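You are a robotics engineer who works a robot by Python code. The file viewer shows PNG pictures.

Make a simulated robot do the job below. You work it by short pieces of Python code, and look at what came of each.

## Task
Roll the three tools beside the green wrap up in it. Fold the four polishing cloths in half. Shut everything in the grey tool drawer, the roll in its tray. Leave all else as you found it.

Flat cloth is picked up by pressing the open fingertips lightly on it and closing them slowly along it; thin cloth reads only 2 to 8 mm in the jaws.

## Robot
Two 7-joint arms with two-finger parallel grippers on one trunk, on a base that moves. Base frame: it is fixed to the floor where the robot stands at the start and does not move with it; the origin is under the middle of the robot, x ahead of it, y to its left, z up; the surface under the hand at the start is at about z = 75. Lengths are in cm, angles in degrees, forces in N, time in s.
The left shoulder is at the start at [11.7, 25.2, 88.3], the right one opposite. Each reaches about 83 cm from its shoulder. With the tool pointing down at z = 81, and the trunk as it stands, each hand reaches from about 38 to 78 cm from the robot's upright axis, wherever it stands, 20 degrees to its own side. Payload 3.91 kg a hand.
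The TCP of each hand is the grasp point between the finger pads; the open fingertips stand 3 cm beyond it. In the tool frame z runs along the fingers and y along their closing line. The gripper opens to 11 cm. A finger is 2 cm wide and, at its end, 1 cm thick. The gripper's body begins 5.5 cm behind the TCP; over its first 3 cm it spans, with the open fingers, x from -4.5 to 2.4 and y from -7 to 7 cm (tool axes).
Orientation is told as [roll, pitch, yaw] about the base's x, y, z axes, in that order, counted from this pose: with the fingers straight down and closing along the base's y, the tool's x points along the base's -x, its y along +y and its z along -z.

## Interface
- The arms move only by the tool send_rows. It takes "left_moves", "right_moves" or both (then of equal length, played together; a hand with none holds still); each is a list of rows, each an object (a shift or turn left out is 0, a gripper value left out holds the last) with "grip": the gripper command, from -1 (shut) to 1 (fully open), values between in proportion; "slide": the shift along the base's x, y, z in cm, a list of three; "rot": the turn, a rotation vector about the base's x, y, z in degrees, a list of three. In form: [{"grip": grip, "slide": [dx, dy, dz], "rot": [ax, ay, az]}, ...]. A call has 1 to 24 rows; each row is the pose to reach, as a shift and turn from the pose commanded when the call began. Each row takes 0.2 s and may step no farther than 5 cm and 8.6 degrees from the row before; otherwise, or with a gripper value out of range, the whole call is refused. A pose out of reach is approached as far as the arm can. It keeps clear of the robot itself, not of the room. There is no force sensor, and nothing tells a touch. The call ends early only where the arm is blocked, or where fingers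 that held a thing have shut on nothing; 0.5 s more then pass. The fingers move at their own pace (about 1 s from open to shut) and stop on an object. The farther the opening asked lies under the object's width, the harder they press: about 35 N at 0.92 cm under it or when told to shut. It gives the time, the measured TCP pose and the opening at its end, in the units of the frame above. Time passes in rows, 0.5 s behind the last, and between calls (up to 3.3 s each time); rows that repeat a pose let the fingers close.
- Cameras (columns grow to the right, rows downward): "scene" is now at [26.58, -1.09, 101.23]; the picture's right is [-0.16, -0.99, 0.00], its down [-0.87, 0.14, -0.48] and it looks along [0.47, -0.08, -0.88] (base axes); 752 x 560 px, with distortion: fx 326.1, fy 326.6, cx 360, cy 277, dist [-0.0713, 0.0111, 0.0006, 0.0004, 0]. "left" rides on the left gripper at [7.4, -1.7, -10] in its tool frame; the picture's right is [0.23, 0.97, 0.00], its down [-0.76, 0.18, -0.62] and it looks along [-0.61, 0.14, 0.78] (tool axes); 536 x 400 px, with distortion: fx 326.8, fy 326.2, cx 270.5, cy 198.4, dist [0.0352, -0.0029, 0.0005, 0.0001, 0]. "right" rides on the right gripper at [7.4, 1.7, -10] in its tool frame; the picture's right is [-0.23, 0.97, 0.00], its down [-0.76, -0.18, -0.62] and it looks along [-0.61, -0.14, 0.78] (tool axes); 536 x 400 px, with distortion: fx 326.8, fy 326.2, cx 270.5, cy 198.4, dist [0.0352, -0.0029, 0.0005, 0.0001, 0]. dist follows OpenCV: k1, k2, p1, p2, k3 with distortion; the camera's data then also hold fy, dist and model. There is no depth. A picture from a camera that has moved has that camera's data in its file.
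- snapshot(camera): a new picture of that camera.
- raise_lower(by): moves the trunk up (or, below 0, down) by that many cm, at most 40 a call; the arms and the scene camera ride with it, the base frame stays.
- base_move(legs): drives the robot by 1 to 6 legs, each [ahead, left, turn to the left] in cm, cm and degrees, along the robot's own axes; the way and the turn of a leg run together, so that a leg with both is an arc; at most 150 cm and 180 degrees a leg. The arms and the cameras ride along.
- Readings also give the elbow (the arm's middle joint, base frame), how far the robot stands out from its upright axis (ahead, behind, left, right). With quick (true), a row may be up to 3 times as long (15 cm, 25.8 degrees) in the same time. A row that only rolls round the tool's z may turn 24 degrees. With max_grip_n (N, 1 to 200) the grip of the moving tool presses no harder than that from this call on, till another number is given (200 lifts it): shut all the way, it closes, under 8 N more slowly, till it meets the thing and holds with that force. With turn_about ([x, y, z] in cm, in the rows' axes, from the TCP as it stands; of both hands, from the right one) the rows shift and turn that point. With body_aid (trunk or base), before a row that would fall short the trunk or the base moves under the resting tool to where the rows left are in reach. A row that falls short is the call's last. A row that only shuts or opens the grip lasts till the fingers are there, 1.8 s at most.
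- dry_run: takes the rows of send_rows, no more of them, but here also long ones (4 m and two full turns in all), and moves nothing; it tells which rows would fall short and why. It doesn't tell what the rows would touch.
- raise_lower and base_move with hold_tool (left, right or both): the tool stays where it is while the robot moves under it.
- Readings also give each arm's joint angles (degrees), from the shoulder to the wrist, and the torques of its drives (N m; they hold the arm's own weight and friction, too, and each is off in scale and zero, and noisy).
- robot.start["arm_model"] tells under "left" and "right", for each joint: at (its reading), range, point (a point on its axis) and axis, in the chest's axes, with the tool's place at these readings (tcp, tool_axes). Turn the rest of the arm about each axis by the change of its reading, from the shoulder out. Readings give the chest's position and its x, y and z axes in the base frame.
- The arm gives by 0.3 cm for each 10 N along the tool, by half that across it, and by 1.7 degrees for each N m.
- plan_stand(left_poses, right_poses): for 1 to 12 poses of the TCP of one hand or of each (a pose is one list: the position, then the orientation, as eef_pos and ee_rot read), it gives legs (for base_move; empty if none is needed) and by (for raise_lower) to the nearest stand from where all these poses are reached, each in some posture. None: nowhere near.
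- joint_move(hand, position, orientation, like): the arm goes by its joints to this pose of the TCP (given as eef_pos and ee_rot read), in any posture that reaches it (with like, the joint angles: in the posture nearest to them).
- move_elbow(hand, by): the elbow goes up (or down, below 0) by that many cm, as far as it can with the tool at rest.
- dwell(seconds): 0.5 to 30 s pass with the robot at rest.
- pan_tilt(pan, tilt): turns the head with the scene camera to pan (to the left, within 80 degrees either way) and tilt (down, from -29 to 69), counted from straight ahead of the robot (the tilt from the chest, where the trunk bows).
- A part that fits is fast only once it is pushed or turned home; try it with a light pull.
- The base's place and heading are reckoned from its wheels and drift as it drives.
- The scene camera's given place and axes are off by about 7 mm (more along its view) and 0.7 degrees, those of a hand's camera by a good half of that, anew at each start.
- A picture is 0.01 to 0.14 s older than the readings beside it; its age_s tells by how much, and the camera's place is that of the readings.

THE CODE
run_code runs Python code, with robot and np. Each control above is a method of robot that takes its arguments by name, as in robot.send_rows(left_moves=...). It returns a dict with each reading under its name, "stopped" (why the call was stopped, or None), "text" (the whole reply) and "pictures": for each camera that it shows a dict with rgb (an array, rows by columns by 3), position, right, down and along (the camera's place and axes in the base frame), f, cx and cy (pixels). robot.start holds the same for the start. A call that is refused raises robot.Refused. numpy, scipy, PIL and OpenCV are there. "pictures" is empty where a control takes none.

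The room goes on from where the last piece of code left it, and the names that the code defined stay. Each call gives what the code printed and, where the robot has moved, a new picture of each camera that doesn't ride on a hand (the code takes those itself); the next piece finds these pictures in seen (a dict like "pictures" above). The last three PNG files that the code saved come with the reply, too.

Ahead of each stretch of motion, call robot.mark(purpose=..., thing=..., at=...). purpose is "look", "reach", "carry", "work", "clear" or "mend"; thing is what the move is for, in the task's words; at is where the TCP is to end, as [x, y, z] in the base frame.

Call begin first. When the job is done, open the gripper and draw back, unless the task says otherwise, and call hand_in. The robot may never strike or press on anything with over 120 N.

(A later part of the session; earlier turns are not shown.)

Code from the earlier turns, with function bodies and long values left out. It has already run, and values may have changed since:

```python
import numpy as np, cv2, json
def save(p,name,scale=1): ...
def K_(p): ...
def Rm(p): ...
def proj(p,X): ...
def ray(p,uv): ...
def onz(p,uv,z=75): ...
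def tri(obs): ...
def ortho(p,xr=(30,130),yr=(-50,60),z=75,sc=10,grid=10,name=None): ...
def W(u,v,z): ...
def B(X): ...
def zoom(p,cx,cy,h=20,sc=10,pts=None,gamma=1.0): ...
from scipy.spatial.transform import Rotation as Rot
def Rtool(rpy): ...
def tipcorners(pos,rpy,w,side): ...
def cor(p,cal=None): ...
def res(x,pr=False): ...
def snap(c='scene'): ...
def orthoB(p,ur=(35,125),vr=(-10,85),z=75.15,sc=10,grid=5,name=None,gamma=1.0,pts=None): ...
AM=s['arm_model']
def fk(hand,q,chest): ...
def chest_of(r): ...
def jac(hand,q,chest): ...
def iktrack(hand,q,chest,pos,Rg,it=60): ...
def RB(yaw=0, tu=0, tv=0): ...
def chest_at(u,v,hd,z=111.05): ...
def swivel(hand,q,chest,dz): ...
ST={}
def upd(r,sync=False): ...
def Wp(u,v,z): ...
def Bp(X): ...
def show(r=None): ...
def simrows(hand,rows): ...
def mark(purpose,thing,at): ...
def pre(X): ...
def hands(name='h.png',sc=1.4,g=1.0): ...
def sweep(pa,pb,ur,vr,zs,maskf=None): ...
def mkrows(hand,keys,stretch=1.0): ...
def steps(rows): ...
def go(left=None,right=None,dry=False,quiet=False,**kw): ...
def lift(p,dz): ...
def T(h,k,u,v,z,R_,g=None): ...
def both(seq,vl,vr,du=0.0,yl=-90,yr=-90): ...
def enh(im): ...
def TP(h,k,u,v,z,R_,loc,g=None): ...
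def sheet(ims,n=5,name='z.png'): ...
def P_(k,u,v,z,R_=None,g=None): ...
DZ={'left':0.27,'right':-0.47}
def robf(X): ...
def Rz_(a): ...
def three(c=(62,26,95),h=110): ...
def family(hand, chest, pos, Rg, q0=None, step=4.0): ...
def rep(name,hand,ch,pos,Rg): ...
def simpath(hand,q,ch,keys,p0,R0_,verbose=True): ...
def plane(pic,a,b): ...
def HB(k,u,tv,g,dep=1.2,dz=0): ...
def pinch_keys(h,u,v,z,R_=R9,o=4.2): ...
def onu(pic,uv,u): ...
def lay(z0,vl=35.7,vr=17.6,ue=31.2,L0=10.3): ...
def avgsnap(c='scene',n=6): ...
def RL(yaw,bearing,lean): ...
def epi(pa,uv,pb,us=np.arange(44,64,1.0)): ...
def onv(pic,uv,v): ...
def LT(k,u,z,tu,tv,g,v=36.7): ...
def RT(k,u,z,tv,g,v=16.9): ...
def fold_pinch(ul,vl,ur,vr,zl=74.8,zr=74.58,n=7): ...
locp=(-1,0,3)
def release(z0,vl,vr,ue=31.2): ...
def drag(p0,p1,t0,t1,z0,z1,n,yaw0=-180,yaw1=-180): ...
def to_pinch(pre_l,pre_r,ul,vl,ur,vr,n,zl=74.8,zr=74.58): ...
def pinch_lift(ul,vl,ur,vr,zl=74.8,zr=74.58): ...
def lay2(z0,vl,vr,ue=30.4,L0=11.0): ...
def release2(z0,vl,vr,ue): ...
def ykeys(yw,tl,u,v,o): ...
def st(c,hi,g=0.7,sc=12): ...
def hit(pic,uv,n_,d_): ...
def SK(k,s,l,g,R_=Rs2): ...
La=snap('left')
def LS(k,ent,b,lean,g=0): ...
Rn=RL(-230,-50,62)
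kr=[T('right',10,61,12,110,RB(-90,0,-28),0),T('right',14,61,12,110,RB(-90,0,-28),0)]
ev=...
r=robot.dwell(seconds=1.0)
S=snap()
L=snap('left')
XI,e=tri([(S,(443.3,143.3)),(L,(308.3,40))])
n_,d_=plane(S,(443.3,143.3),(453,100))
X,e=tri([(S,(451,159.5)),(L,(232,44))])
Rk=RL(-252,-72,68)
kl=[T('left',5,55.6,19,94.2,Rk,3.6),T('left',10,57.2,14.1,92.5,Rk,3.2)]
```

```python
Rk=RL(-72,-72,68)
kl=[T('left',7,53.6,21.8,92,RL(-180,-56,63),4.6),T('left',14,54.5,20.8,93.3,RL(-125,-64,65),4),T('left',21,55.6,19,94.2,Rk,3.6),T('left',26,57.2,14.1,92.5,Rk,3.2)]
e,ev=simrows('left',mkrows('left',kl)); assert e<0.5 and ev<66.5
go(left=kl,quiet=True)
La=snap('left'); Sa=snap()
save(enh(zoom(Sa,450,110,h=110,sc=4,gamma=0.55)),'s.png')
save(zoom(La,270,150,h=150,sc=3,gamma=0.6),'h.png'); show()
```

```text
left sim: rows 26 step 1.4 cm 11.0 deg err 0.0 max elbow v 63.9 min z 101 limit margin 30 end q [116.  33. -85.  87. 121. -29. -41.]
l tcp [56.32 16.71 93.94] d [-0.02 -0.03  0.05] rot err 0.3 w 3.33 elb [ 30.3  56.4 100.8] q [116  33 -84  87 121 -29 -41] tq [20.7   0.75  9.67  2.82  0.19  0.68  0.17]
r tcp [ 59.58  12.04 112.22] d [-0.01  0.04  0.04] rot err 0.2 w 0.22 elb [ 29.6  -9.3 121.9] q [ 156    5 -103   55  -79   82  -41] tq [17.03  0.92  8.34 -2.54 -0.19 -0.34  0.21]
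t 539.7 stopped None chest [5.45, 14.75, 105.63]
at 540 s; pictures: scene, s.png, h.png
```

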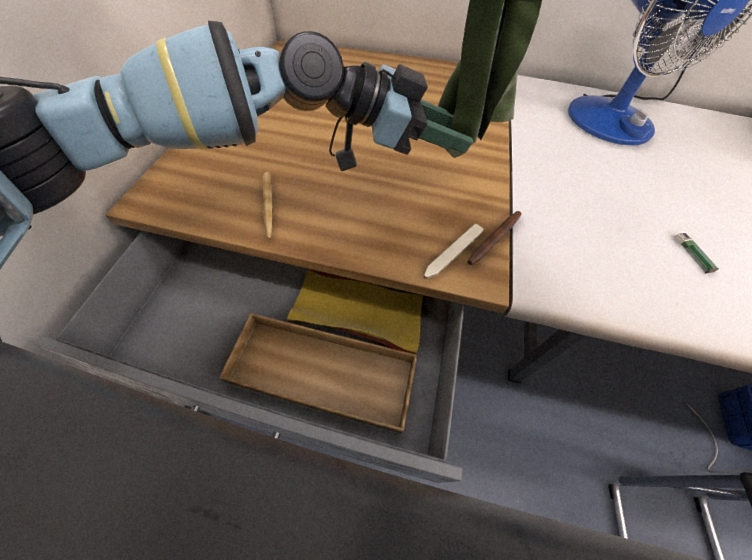

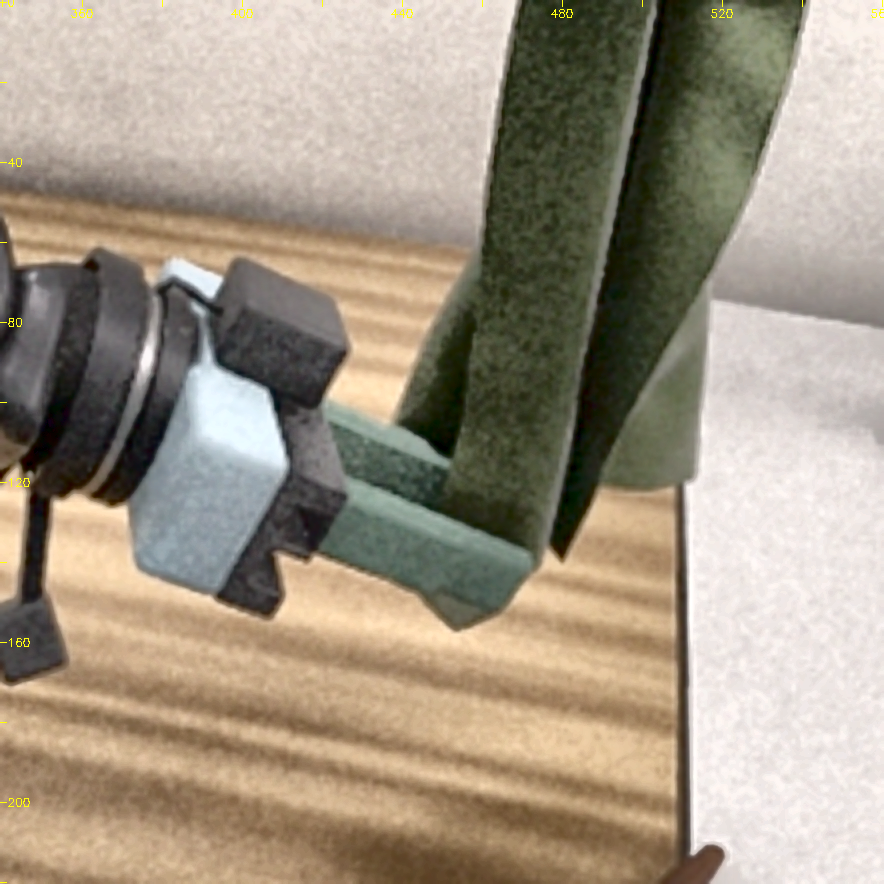

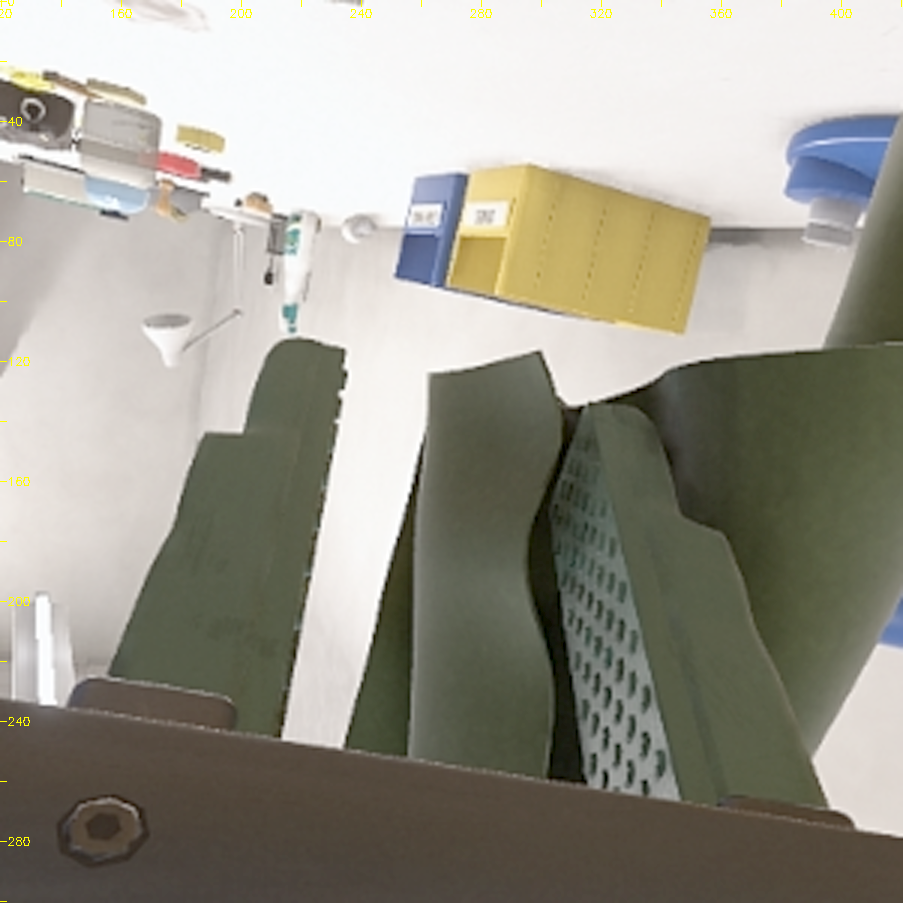

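```python
go(left=[T('left',4,57.3,14.1,92.5,Rk,0),T('left',5,57.3,14.1,92.5,Rk,0)],max_grip_n=25)
assert ST['left_width']>0.1
mark('work','green wrap',Wp(65,27.5,103))
a0=np.array([57.3,14.1,92.5]); b0=np.array([61,12,110.]); a1=np.array([66,38.2,103]); b1=np.array([66.5,17,100.2])
r0=a0-b0; r1=a1-b1
kl=[];kr=[];N=22
for t in(0.25,0.5,0.75,1.0):
    n0,n1=np.linalg.norm(r0),np.linalg.norm(r1); om=np.arccos(r0@r1/n0/n1)
    dv=(np.sin((1-t)*om)*r0/n0+np.sin(t*om)*r1/n1)/np.sin(om); rel=dv*(n0+(n1-n0)*t**2)
    c=(a0+b0)/2*(1-t)+(a1+b1)/2*t+np.array([0,0,2.0*np.sin(np.pi*t)])
    Rl_=Rot.from_rotvec(Rot.from_matrix(RB(-90,8,-40)@Rk.T).as_rotvec()*t).as_matrix()@Rk
    kl.append(T('left',N*t,*(c+rel/2),Rl_,0)); kr.append(T('right',N*t,*(c-rel/2),RB(-90,0,-28-12*t),0))
for h,k in(('left',kl),('right',kr)): e,ev=simrows(h,mkrows(h,k)); assert e<0.5 and ev<66.5
go(left=kl,right=kr,dry=True)
go(left=kl,right=kr)
S=snap(); L=snap('left'); Rr=snap('right')
save(enh(zoom(S,375,110,h=110,sc=4,gamma=0.55)),'s.png')
sheet([zoom(x,268,200,h=265,sc=1.5,gamma=0.7)[95:700] for x in (L,Rr)],2,'h.png')
```

```text
l tcp [56.41 16.74 93.93] d [-0.03 -0.    0.04] rot err 0.2 w 0.17 elb [ 30.3  56.4 100.8] q [116  33 -84  86 121 -29 -41] tq [19.72  0.92  9.72  2.08  0.32  0.58  0.09]
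r tcp [ 59.58  12.04 112.22] d [-0.01  0.04  0.04] rot err 0.2 w 0.22 elb [ 29.6  -9.3 121.9] q [ 156    5 -103   55  -79   82  -41] tq [17.2   0.79  8.32 -2.72 -0.17 -0.37  0.22]
t 543.3 stopped None chest [5.44, 14.76, 105.63]
left sim: rows 22 step 1.5 cm 4.2 deg err 0.0 max elbow v 58.6 min z 102 limit margin 16 end q [ 154.   28. -113.   77.   82.  -68.  -36.]
right sim: rows 22 step 1.3 cm 0.6 deg err 0.0 max elbow v -6.0 min z 117 limit margin 14 end q [ 147.   -1. -111.   57.  -93.   64.  -28.]
left sim: rows 22 step 1.5 cm 4.2 deg err 0.0 max elbow v 58.6 min z 102 limit margin 16 end q [ 154.   28. -113.   77.   82.  -68.  -36.]
right sim: rows 22 step 1.3 cm 0.6 deg err 0.0 max elbow v -6.0 min z 117 limit margin 14 end q [ 147.   -1. -111.   57.  -93.   64.  -28.]
dry: every row is in reach
l tcp [ 64.1  37.8 105.6] d [0.01 0.02 0.05] rot err 0.3 w 0.17 elb [ 27.8  54.3 119.3] q [ 154   28 -114   78   82  -67  -36] tq [20.15 -0.63  8.   -1.39 -0.65  0.2   0.1 ]
r tcp [ 64.52  17.01 102.05] d [-0.05  0.01  0.02] rot err 0.2 w 0.22 elb [ 31.7  -6.  117.3] q [ 148   -1 -112   58  -93   64  -28] tq [17.52  0.75  8.26 -3.55 -0.31 -0.1   0.23]
t 548.5 stopped None chest [5.45, 14.78, 105.73]
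at 549 s; pictures: scene, s.png, h.png
```

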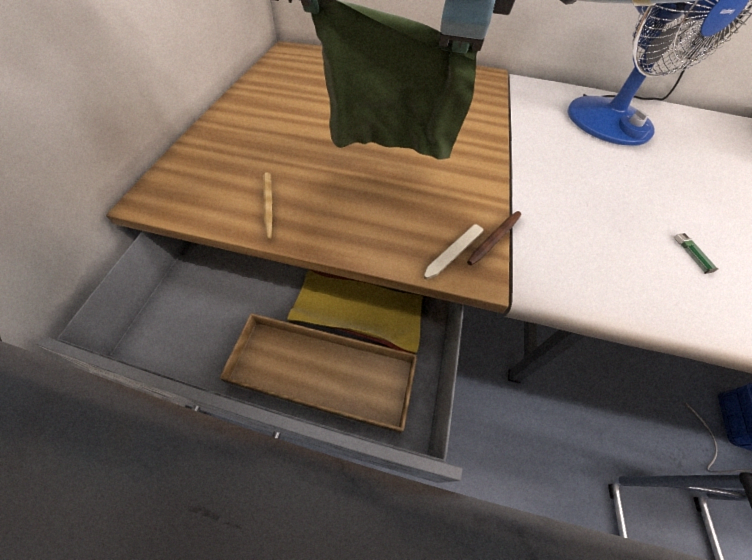

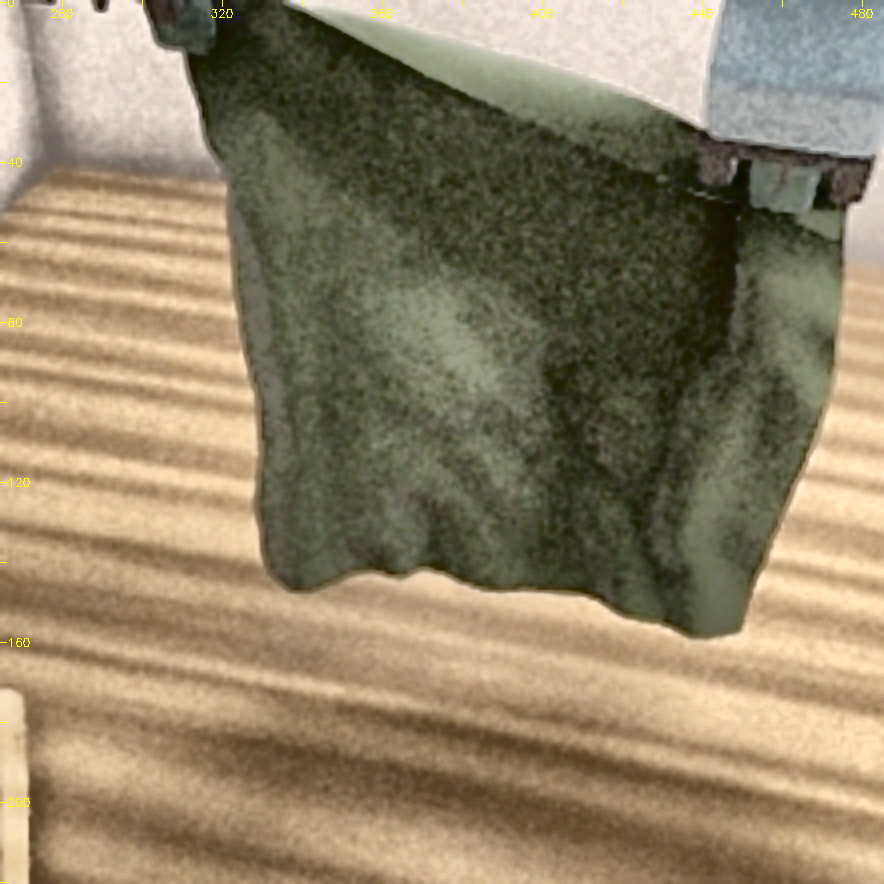

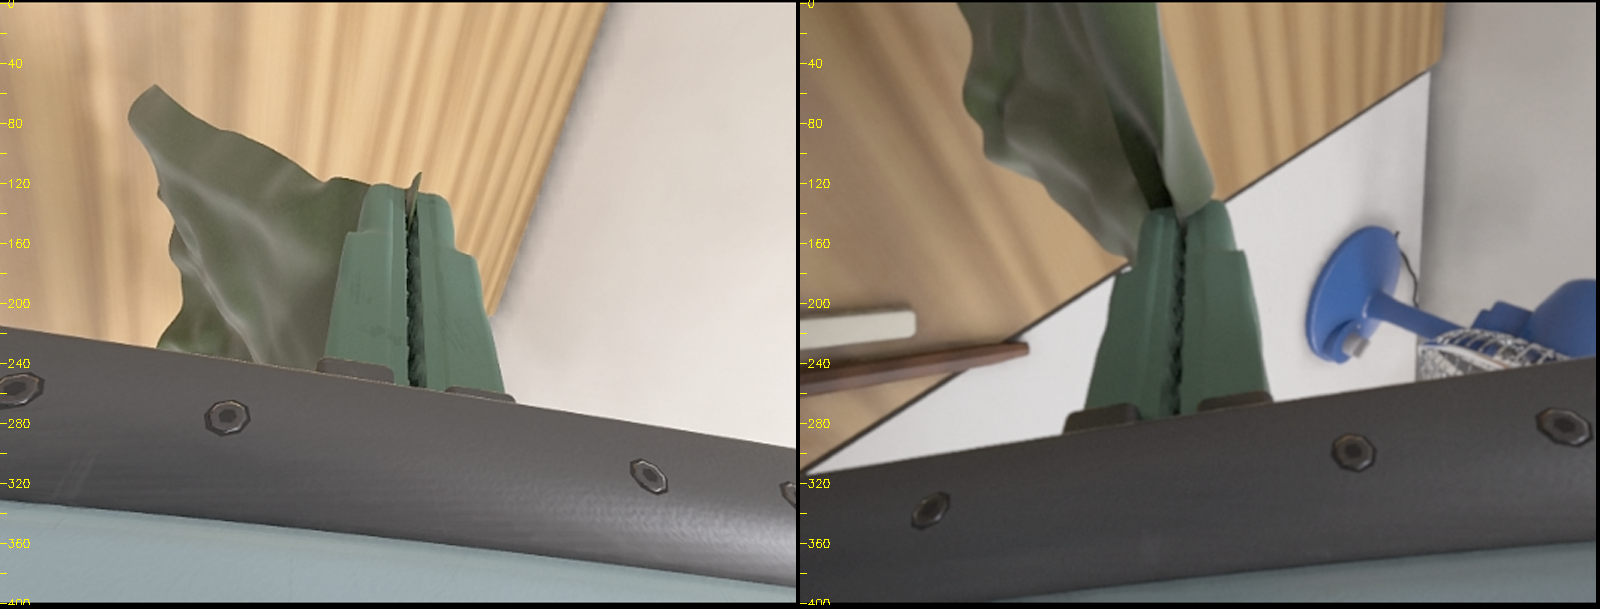

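```python
show()
```

```text
l tcp [ 64.1  37.8 105.6] d [0.01 0.02 0.05] rot err 0.3 w 0.17 elb [ 27.8  54.3 119.3] q [ 154   28 -114   78   82  -67  -36] tq [20.15 -0.63  8.   -1.39 -0.65  0.2   0.1 ]
r tcp [ 64.52  17.01 102.05] d [-0.05  0.01  0.02] rot err 0.2 w 0.22 elb [ 31.7  -6.  117.3] q [ 148   -1 -112   58  -93   64  -28] tq [17.52  0.75  8.26 -3.55 -0.31 -0.1   0.23]
t 548.5 stopped None chest [5.45, 14.78, 105.73]
at 549 s; pictures: none, as the robot has not moved
```

```python
S=snap(); save(S['rgb'],'a.png')
orthoB(S,(35,80),(-10,60),z=75.8,sc=14,grid=5,name='b.png',gamma=0.8)
Rr=snap('right'); Ll=snap('left'); sheet([Ll['rgb'],Rr['rgb']],2,'h.png')
print(DZ)
```

```text
{'left': 0.27, 'right': -0.47}
at 549 s; pictures: a.png, b.png, h.png
```

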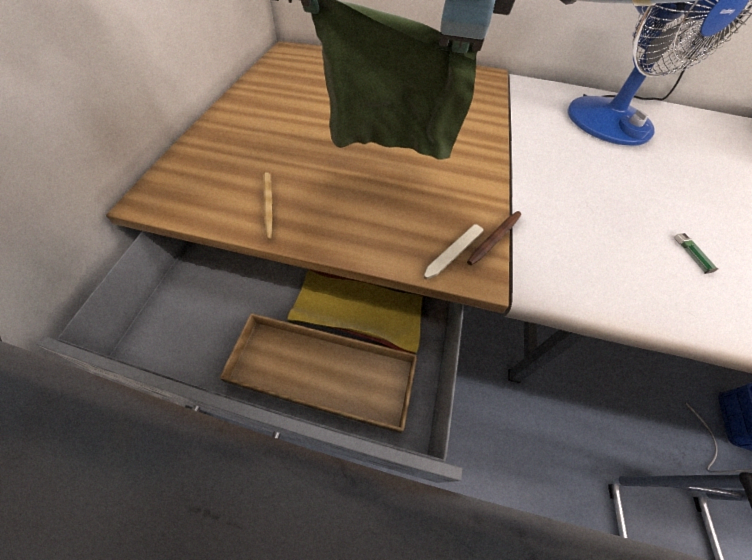

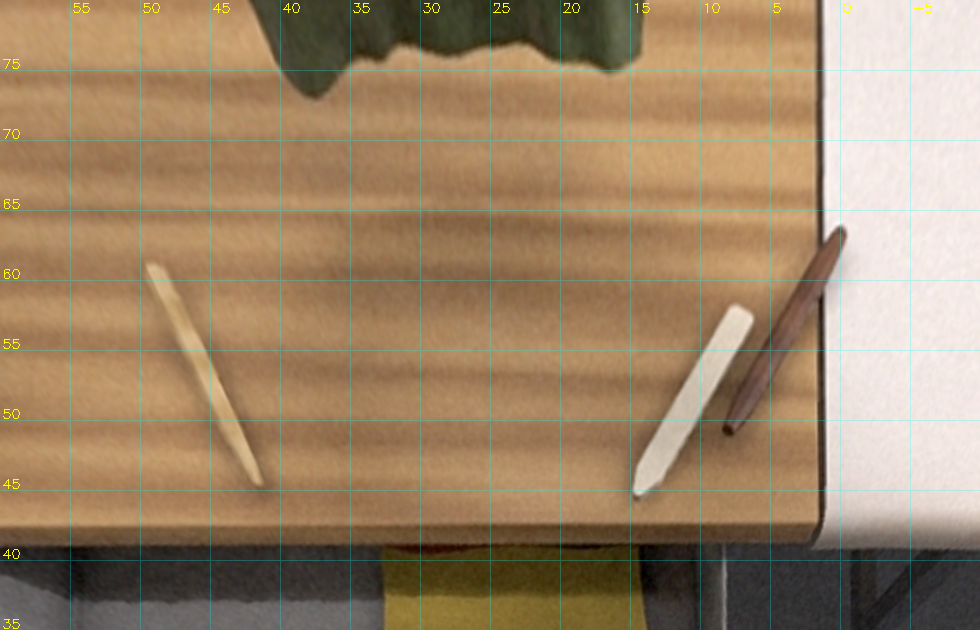

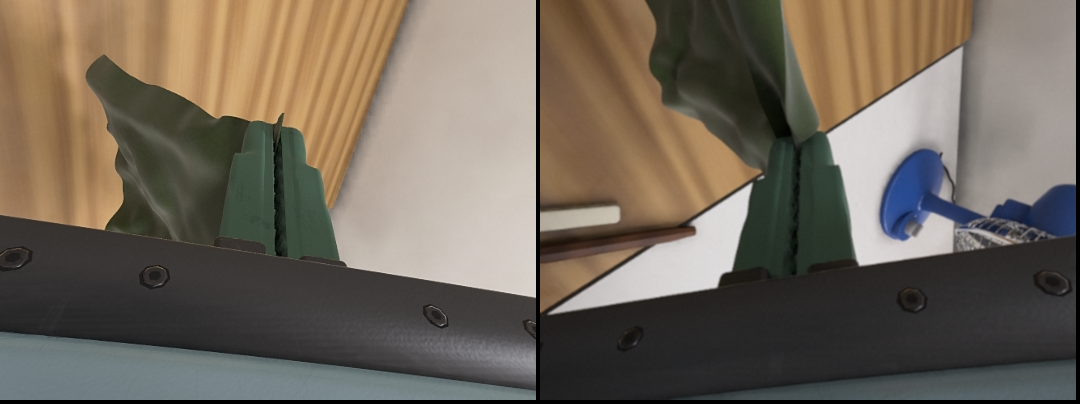

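```python
def RLt(tv,tu=8): return RB(-90,tu,tv)
seq=[(3,69.3,100.6,-41,(0.5,-2.8)),(6,68.3,97.6,-41,(0.6,-2.8)),(10,63.0,93.3,-41,(0.9,-2.7)),(15,55.0,87.0,-43,(1.3,-2.3)),(20,47.8,81.2,-46,(2.0,-1.3)),(24,43.6,77.9,-49,(2.5,-0.1)),(27,42.0,76.8,-50,(2.6,0.4))]
kl=[T('left',k,u,38.2+0.5*min(1,k/6),z,RLt(tv,8*(1-k/27))) for k,u,z,tv,o in seq]
kr=[T('right',k,u+o[0],17.0-0.1*min(1,k/6),z+o[1],RB(-90,0,tv)) for k,u,z,tv,o in seq]
go(left=kl,right=kr,dry=True)
```

```text
left sim: rows 27 step 2.1 cm 0.9 deg err 0.0 max elbow v 65.9 min z 106 limit margin 4 end q [ 131.   52. -131.  140.   12.  -75.   21.]
right sim: rows 27 step 2.0 cm 0.8 deg err 0.0 max elbow v -3.7 min z 112 limit margin 18 end q [ 138.   -3. -129.  114. -138.   77.   45.]
dry: every row is in reach
at 549 s; pictures: scene
```

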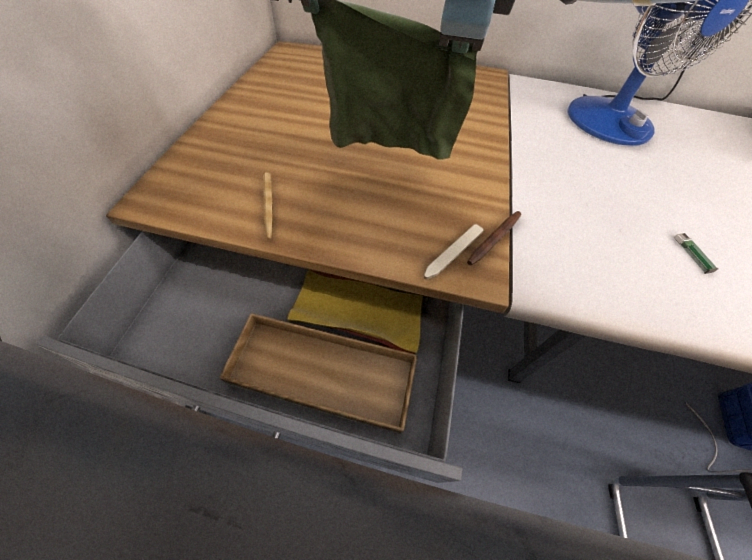

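```python
mark('carry','green wrap',kl[-1][1])
go(left=kl,right=kr)
S=snap(); orthoB(S,(35,80),(-5,55),z=75.2,sc=14,grid=5,name='b.png',gamma=0.8)
Rr=snap('right'); Ll=snap('left'); sheet([Ll['rgb'],Rr['rgb']],2,'h.png')
```

```text
l tcp [39.7  38.62 79.01] d [-0.01 -0.08  0.01] rot err 0.2 w 0.17 elb [ 21.9  66.9 103.3] q [ 124   55 -123  140   13  -76   16] tq [12.03  1.53  6.17  3.64 -0.41 -0.76  0.07]
r tcp [42.24 16.95 78.67] d [-0.06  0.05  0.01] rot err 0.3 w 0.22 elb [ 33.4  -5.3 111.4] q [ 138   -3 -129  114 -138   77   45] tq [13.61  0.78  6.95 -0.26 -0.03  1.12  0.21]
t 555.8 stopped None chest [5.48, 14.76, 105.64]
at 556 s; pictures: scene, b.png, h.png
```

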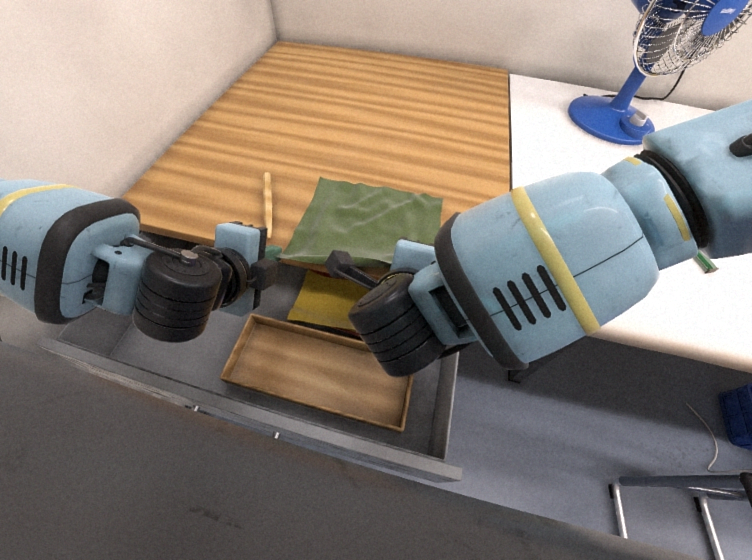

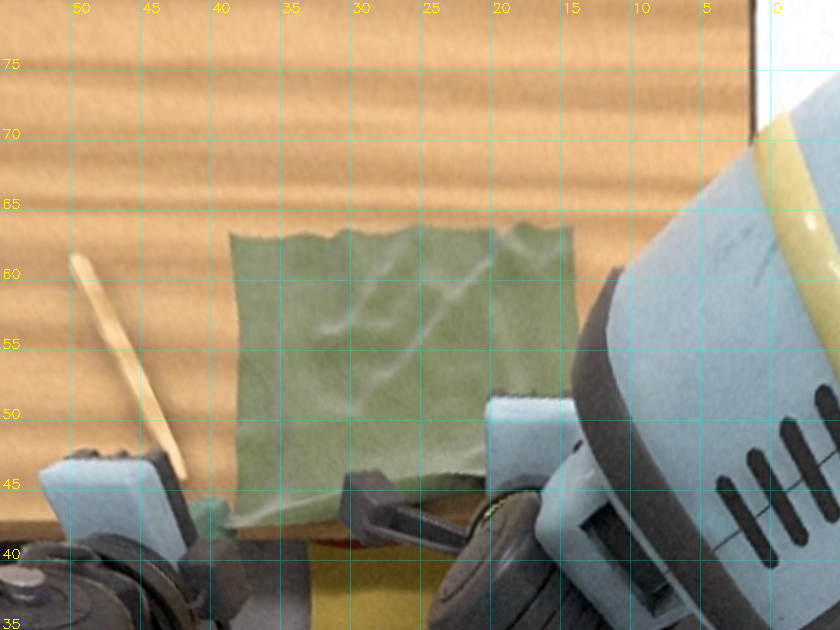

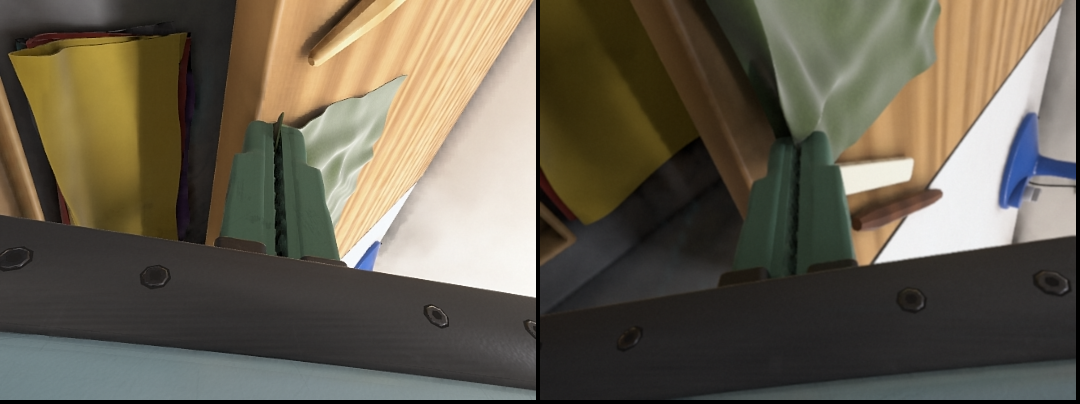

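```python
S=avgsnap('scene',5); q=proj(S,Wp(44,28,76))[0]; save(enh(zoom(S,*q,h=70,sc=6,gamma=0.8)),'s.png')
Rr=avgsnap('right',3); save(zoom(Rr,230,110,h=110,sc=4,gamma=0.6),'r.png')
```

```text
at 556 s; pictures: s.png, r.png
```

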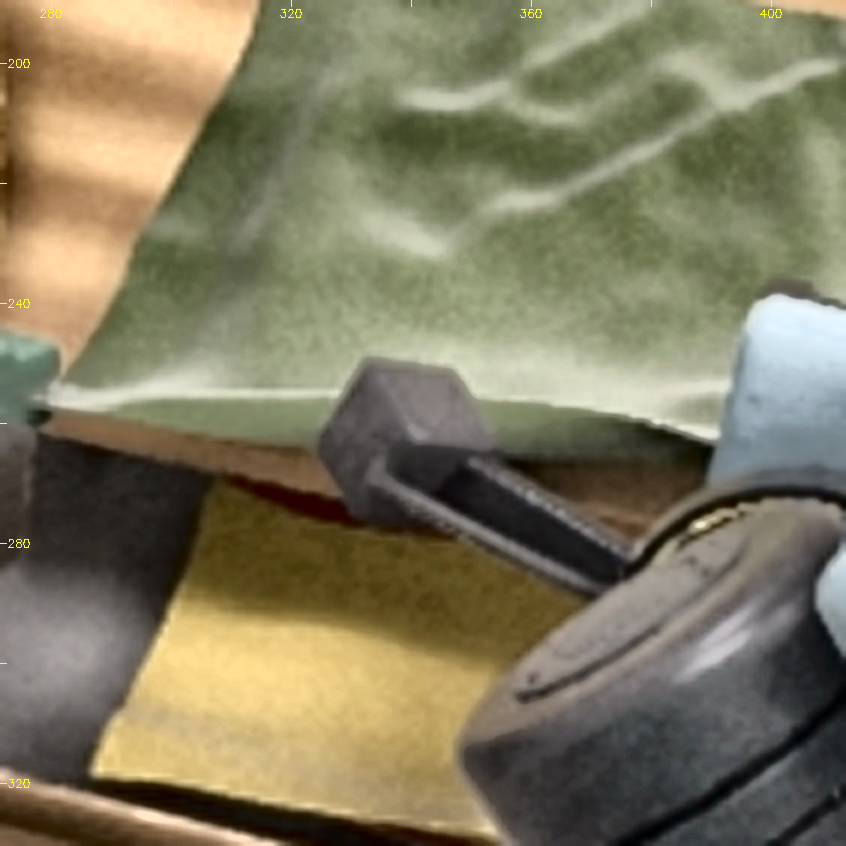

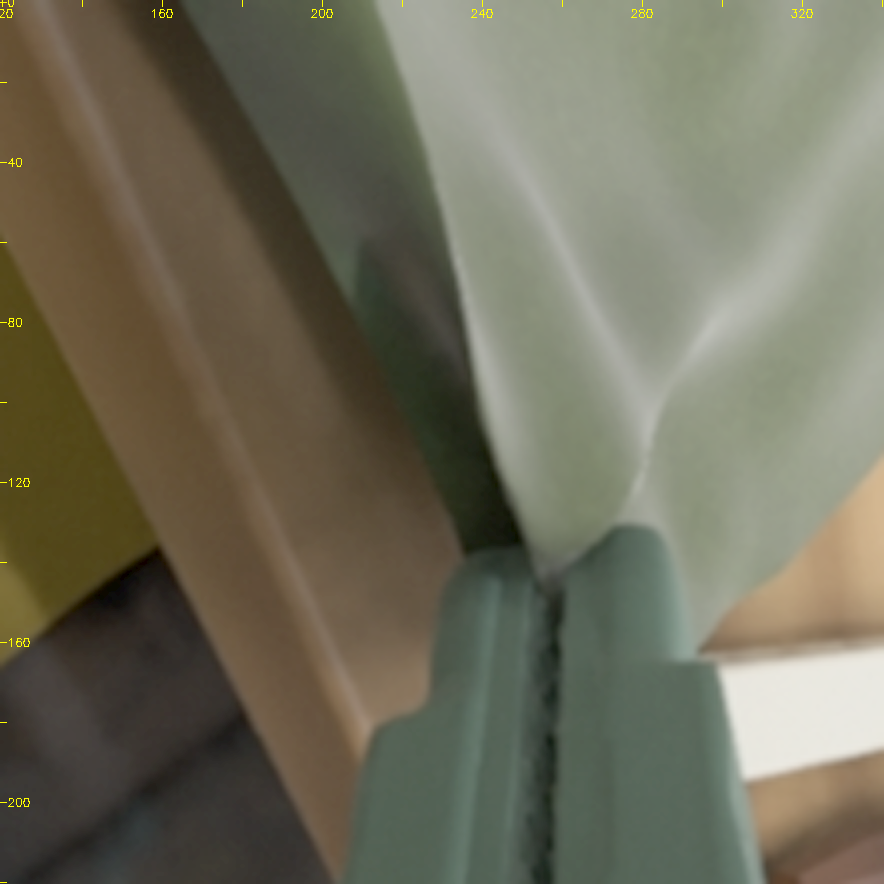

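```python
kr=[T('right',3,43.2,16.8,78.1,RB(-90,0,-47),0),T('right',5,42.4,16.8,77.8,RB(-90,0,-44),0),T('right',6,42.4,16.8,77.7,RB(-90,0,-43),0)]
simrows('right',mkrows('right',kr))
mark('carry','green wrap',kr[-1][1])
go(right=kr,quiet=True)
S1=snap(); R1=snap('right')
kr=[T('right',4,42.0,16.8,78.0,RB(-90,0,-36),3.0),T('right',7,41.2,16.8,80.5,RB(-90,0,-28),3.2),T('right',11,44.5,17.2,85,RB(-90,0,-20),3.2)]
save(enh(zoom(S1,*proj(S1,Wp(44,28,76))[0],h=70,sc=6,gamma=0.8)),'s.png'); save(zoom(R1,230,130,h=130,sc=3,gamma=0.6),'r.png')
```

```text
right sim: rows 6 step 0.7 cm 1.5 deg err 0.0 max elbow v -5.6 min z 112 limit margin 19 end q [ 140.   -1. -125.  116. -130.   74.   41.]
at 557 s; pictures: scene, s.png, r.png
```

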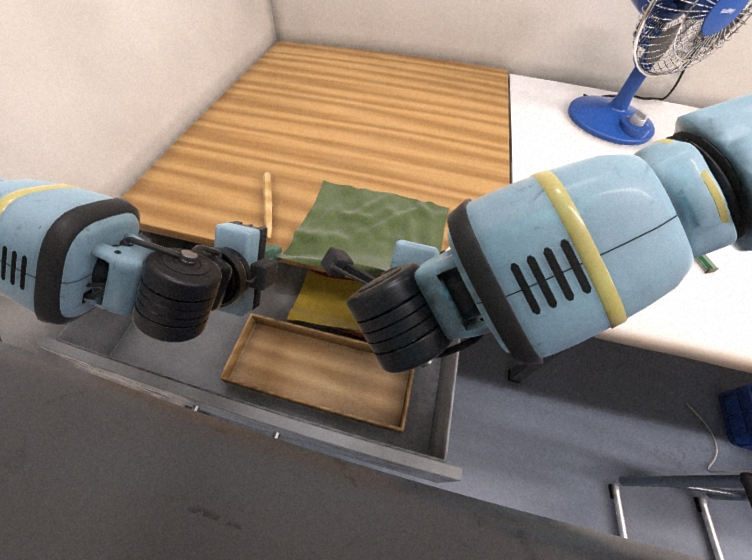

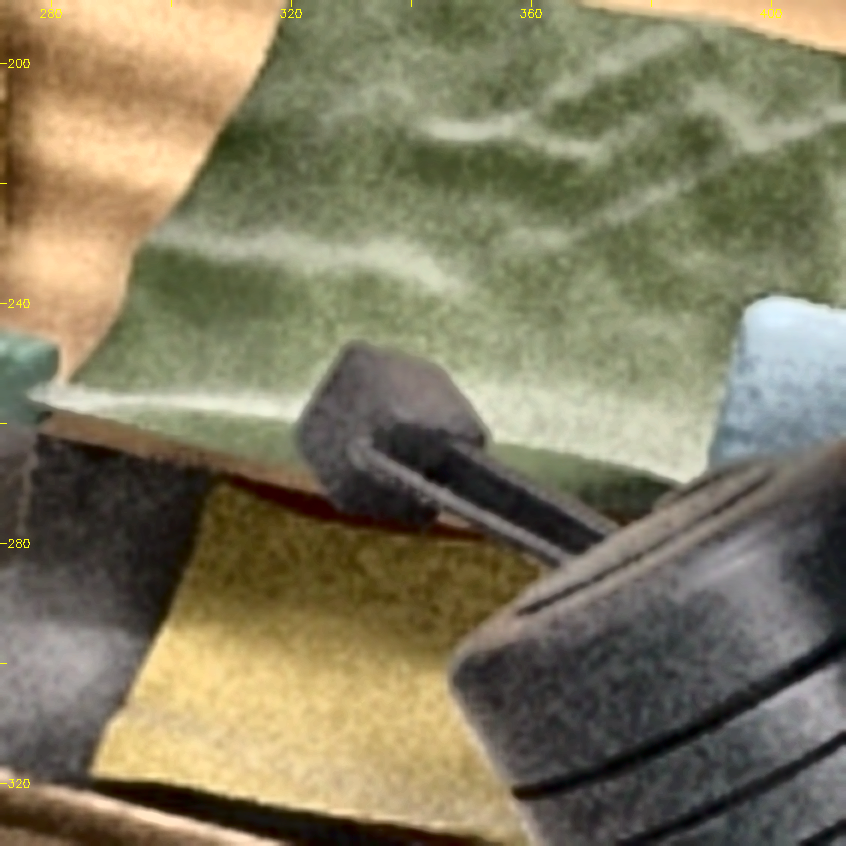

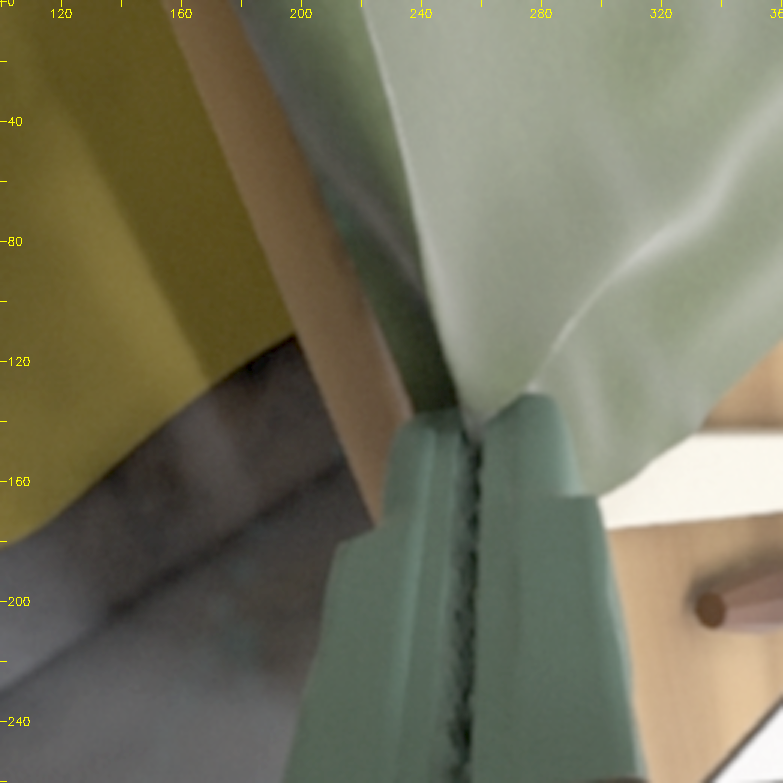

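```python
kr=[T('right',2,41.7,16.9,77.5,RB(-90,0,-40),0),T('right',6,41.3,16.9,77.8,RB(-90,0,-33),3.0),T('right',9,41.0,16.9,80.8,RB(-90,0,-26),3.2),T('right',13,45.5,17.2,85,RB(-90,0,-20),3.2)]
simrows('right',mkrows('right',kr))
mark('clear','green wrap',kr[-1][1])
go(right=kr,quiet=True)
S1=avgsnap('scene',3); R1=snap('right')
save(enh(zoom(S1,*proj(S1,Wp(48,26,76))[0],h=90,sc=5,gamma=0.8)),'s.png'); save(zoom(R1,268,200,h=200,sc=2,gamma=0.7),'r.png')
orthoB(S1,(35,70),(-5,55),z=75.2,sc=14,grid=5,name='b.png',gamma=0.8);
```

```text
right sim: rows 13 step 2.0 cm 2.5 deg err 0.0 max elbow v -6.8 min z 112 limit margin 22 end q [ 145.    8. -113.  100.  -92.   67.    3.]
at 561 s; pictures: scene, s.png, r.png, b.png
```

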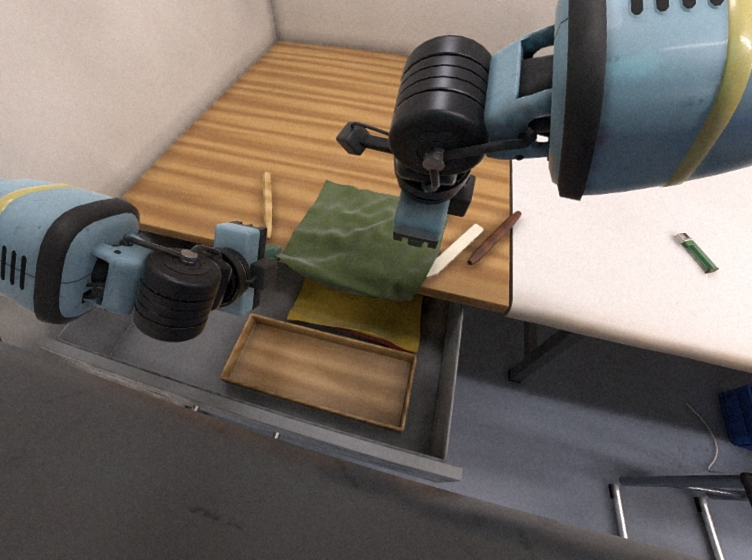

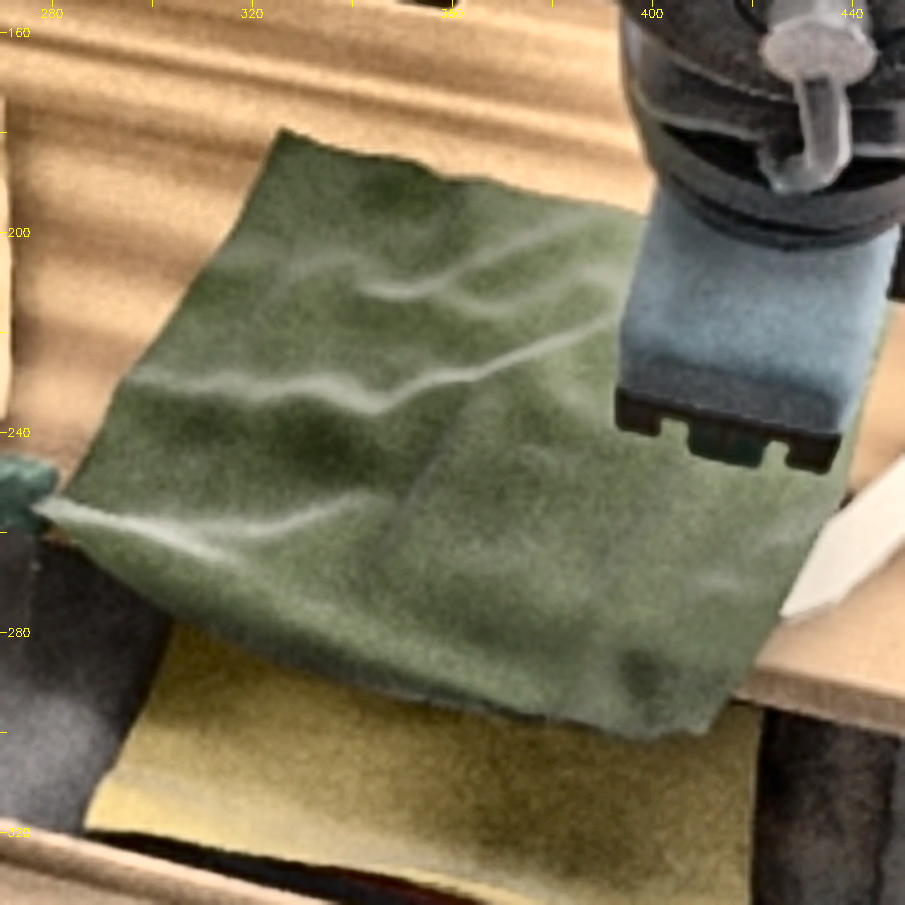

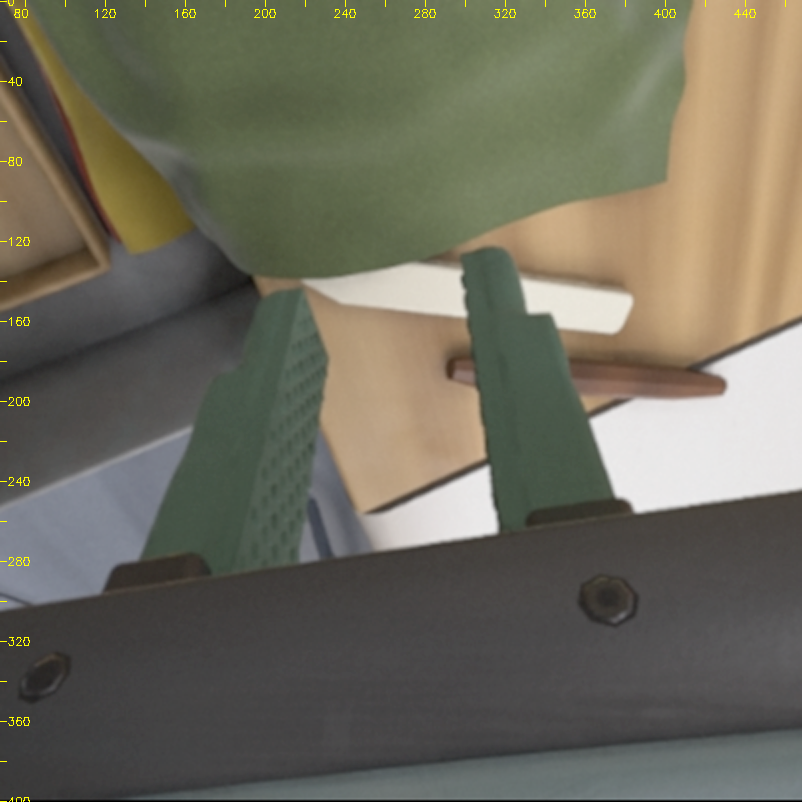

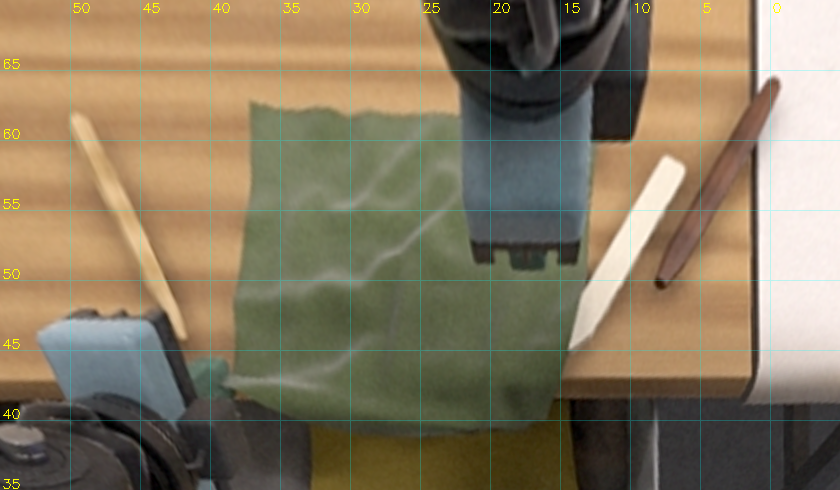

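```python
kl=[T('left',4,41.2,38.9,77.0,RB(-90,0,-41),3.0),T('left',7,40.6,39.4,79.3,RB(-90,0,-32),3.2),T('left',10,40.9,39.8,82.0,RB(-90,0,-26),3.2),T('left',13,42,40,83,RB(-90,0,-24),3.2)]
locr=(1,0,3)
Rd=lambda yaw,lean: RL(yaw,yaw,lean)
print(B(Rd(0,28)[:,2]),B(Rd(0,28)[:,0]))
kr=[TP('right',6,52,20.5,84,RL(-55,0,22),locr,7),TP('right',13,58.3,24.2,80.5,RL(-12,0,27),locr,11),TP('right',17,59.8,25.0,77.3,Rd(-3,28),locr,11),TP('right',19,60,25.1,75.8,Rd(-3,28),locr,11),TP('right',21,60,25.1,74.85,Rd(-3,28),locr,11)]
go(left=kl,right=kr,dry=True)
```

```text
[ 0.47  0.   -0.88] [-0.88  0.   -0.47]
left sim: rows 21 step 1.1 cm 3.2 deg err 0.0 max elbow v 67.6 min z 104 limit margin 4 end q [ 144.   57. -116.  131.   69.  -70.  -12.]
right sim: rows 21 step 1.4 cm 7.2 deg err 0.0 max elbow v 2.6 min z 103 limit margin 6 end q [ 124.  -17. -119.   44.  -96.   59. -108.]
dry: every row is in reach
at 561 s; pictures: scene
```

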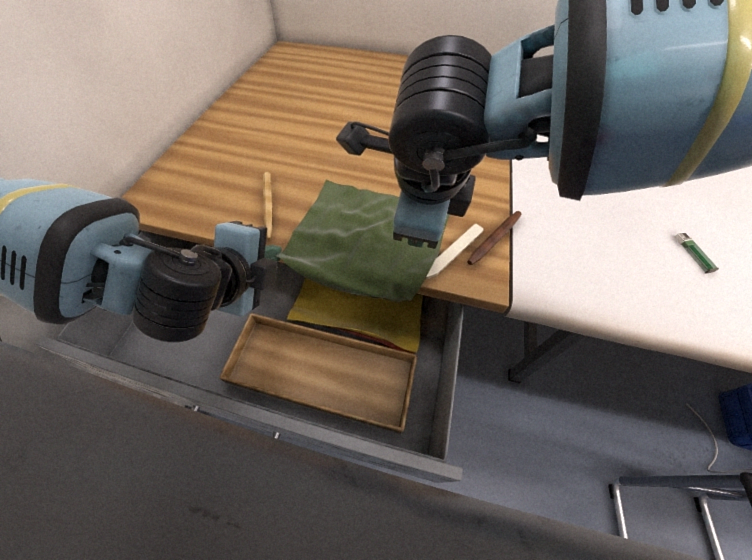

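```python
print(np.array(AM['right']['range']).tolist(), np.array(AM['left']['range']).tolist())
for tu in (0,6,10):
    kl=[T('left',4,41.3,38.7,77.0,RB(-90,tu*0.5,-41),3.0),T('left',7,40.8,38.9,79.3,RB(-90,tu*0.9,-32),3.2),T('left',10,41.4,39.2,82.0,RB(-90,tu,-26),3.2),T('left',13,43,39.5,83,RB(-90,tu,-24),3.2)]
    simrows('left',mkrows('left',kl))
for lean in (28,33):
  k2=[TP('right',6,52,20.5,84,RL(-55,0,22),locr,7),TP('right',13,58.3,24.2,80.5,RL(-12,0,lean-1),locr,11),TP('right',17,59.8,25.0,77.3,Rd(-3,lean),locr,11),TP('right',21,60,25.1,74.85,Rd(-3,lean),locr,11),TP('right',31,64.3,26.4,74.85,Rd(0,lean),locr,11)]
  simrows('right',mkrows('right',k2))
```

```text
[[-66.0, 170.0], [-23.0, 147.0], [-147.0, 147.0], [2.0, 144.0], [-164.0, 164.0], [-115.0, 115.0], [-172.0, 172.0]] [[-66.0, 170.0], [-23.0, 147.0], [-147.0, 147.0], [2.0, 144.0], [-164.0, 164.0], [-115.0, 115.0], [-172.0, 172.0]]
left sim: rows 13 step 1.1 cm 3.2 deg err 0.0 max elbow v 67.2 min z 104 limit margin 4 end q [ 143.   55. -115.  129.   69.  -70.  -12.]
left sim: rows 13 step 1.1 cm 3.4 deg err 0.0 max elbow v 66.8 min z 104 limit margin 4 end q [ 141.   51. -113.  128.   68.  -77.   -8.]
left sim: rows 13 step 1.1 cm 3.6 deg err 0.0 max elbow v 66.6 min z 104 limit margin 4 end q [ 140.   48. -112.  128.   67.  -82.   -6.]
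right sim: rows 31 step 1.4 cm 7.2 deg err 6.9 max elbow v 5.8 min z 99 limit margin 1 end q [ 112.  -22.  -90.   13. -118.   60. -133.]
right sim: rows 31 step 1.4 cm 7.3 deg err 3.5 max elbow v 5.8 min z 98 limit margin 1 end q [ 111.  -22.  -90.   19. -125.   59. -126.]
at 561 s; pictures: none, as the robot has not moved
```

```python
print(locp)
Ld=lambda yaw,lean: RL(yaw,yaw+180,lean)
kl=[T('left',4,41.3,38.7,77.0,RB(-90,5,-41),3.0),T('left',7,40.8,38.8,79.3,RB(-90,9,-32),3.2),T('left',10,42,38.5,82.5,RB(-94,10,-25),3.4),
    TP('left',17,50.5,33,84.5,RL(-138,-5,20),locp,8),TP('left',24,58.5,26,80.3,RL(-179,-3,20),locp,11),TP('left',27,59.9,25.2,77.3,Ld(-183,20),locp,11),TP('left',29,60,25.1,75.9,Ld(-183,20),locp,11),TP('left',31,60,25.1,75.0,Ld(-183,20),locp,11)]
kr=[T('right',8,50,10,86,RB(-60,0,-10),3.3),T('right',15,54.5,3.5,84,RB(-29,0,0),3.4)]
go(left=kl,right=kr,dry=True)
simrows('left',mkrows('left',kl+[TP('left',41,64.3,26.4,75,Ld(-180,22),locp,11)]))
```

```text
(-1, 0, 3)
left sim: rows 31 step 2.0 cm 8.0 deg err 0.0 max elbow v 66.6 min z 104 limit margin 4 end q [ 127.   16. -112.   72.   83.  -60. -122.]
right sim: rows 31 step 1.4 cm 5.4 deg err 0.0 max elbow v -11.9 min z 110 limit margin 25 end q [ 135.   20. -109.   73.  -75.   80. -101.]
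dry: every row is in reach
left sim: rows 41 step 2.0 cm 8.0 deg err 0.0 max elbow v 66.6 min z 104 limit margin 4 end q [ 125.   12. -111.   60.   84.  -58. -127.]
at 561 s; pictures: scene
```

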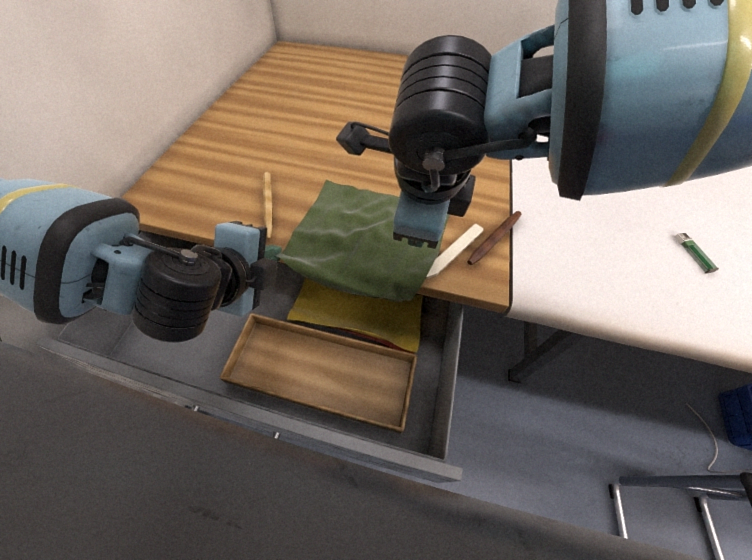

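```python
mark('clear','green wrap',kl[2][1])
go(left=kl[:3],right=[T('right',5,49,12,86,RB(-70,0,-12),3.3),T('right',10,52.5,6.5,85,RB(-40,0,-4),3.4)],quiet=True)
S1=avgsnap('scene',3); L1=snap('left')
save(zoom(L1,268,200,h=200,sc=2,gamma=0.7),'l.png')
orthoB(S1,(35,70),(-5,55),z=75.2,sc=14,grid=5,name='b.png',gamma=0.8); show()
```

```text
l tcp [40.77 37.98 85.47] d [0.02 0.   0.02] rot err 0.3 w 3.3 elb [ 24.9  63.4 110.4] q [ 139   47 -113  130   65  -82   -6] tq [14.49 -1.87  7.85  1.61 -0.41 -0.32  0.13]
r tcp [52.19  6.53 87.55] d [-0.1   0.03  0.03] rot err 0.2 w 3.28 elb [ 32.5 -17.8 111.8] q [ 138   19 -109   82  -78   76  -81] tq [16.9  -0.81 11.27 -1.21  0.23 -0.07  0.15]
t 563.1 stopped None chest [5.43, 14.78, 105.77]
at 564 s; pictures: scene, l.png, b.png
```

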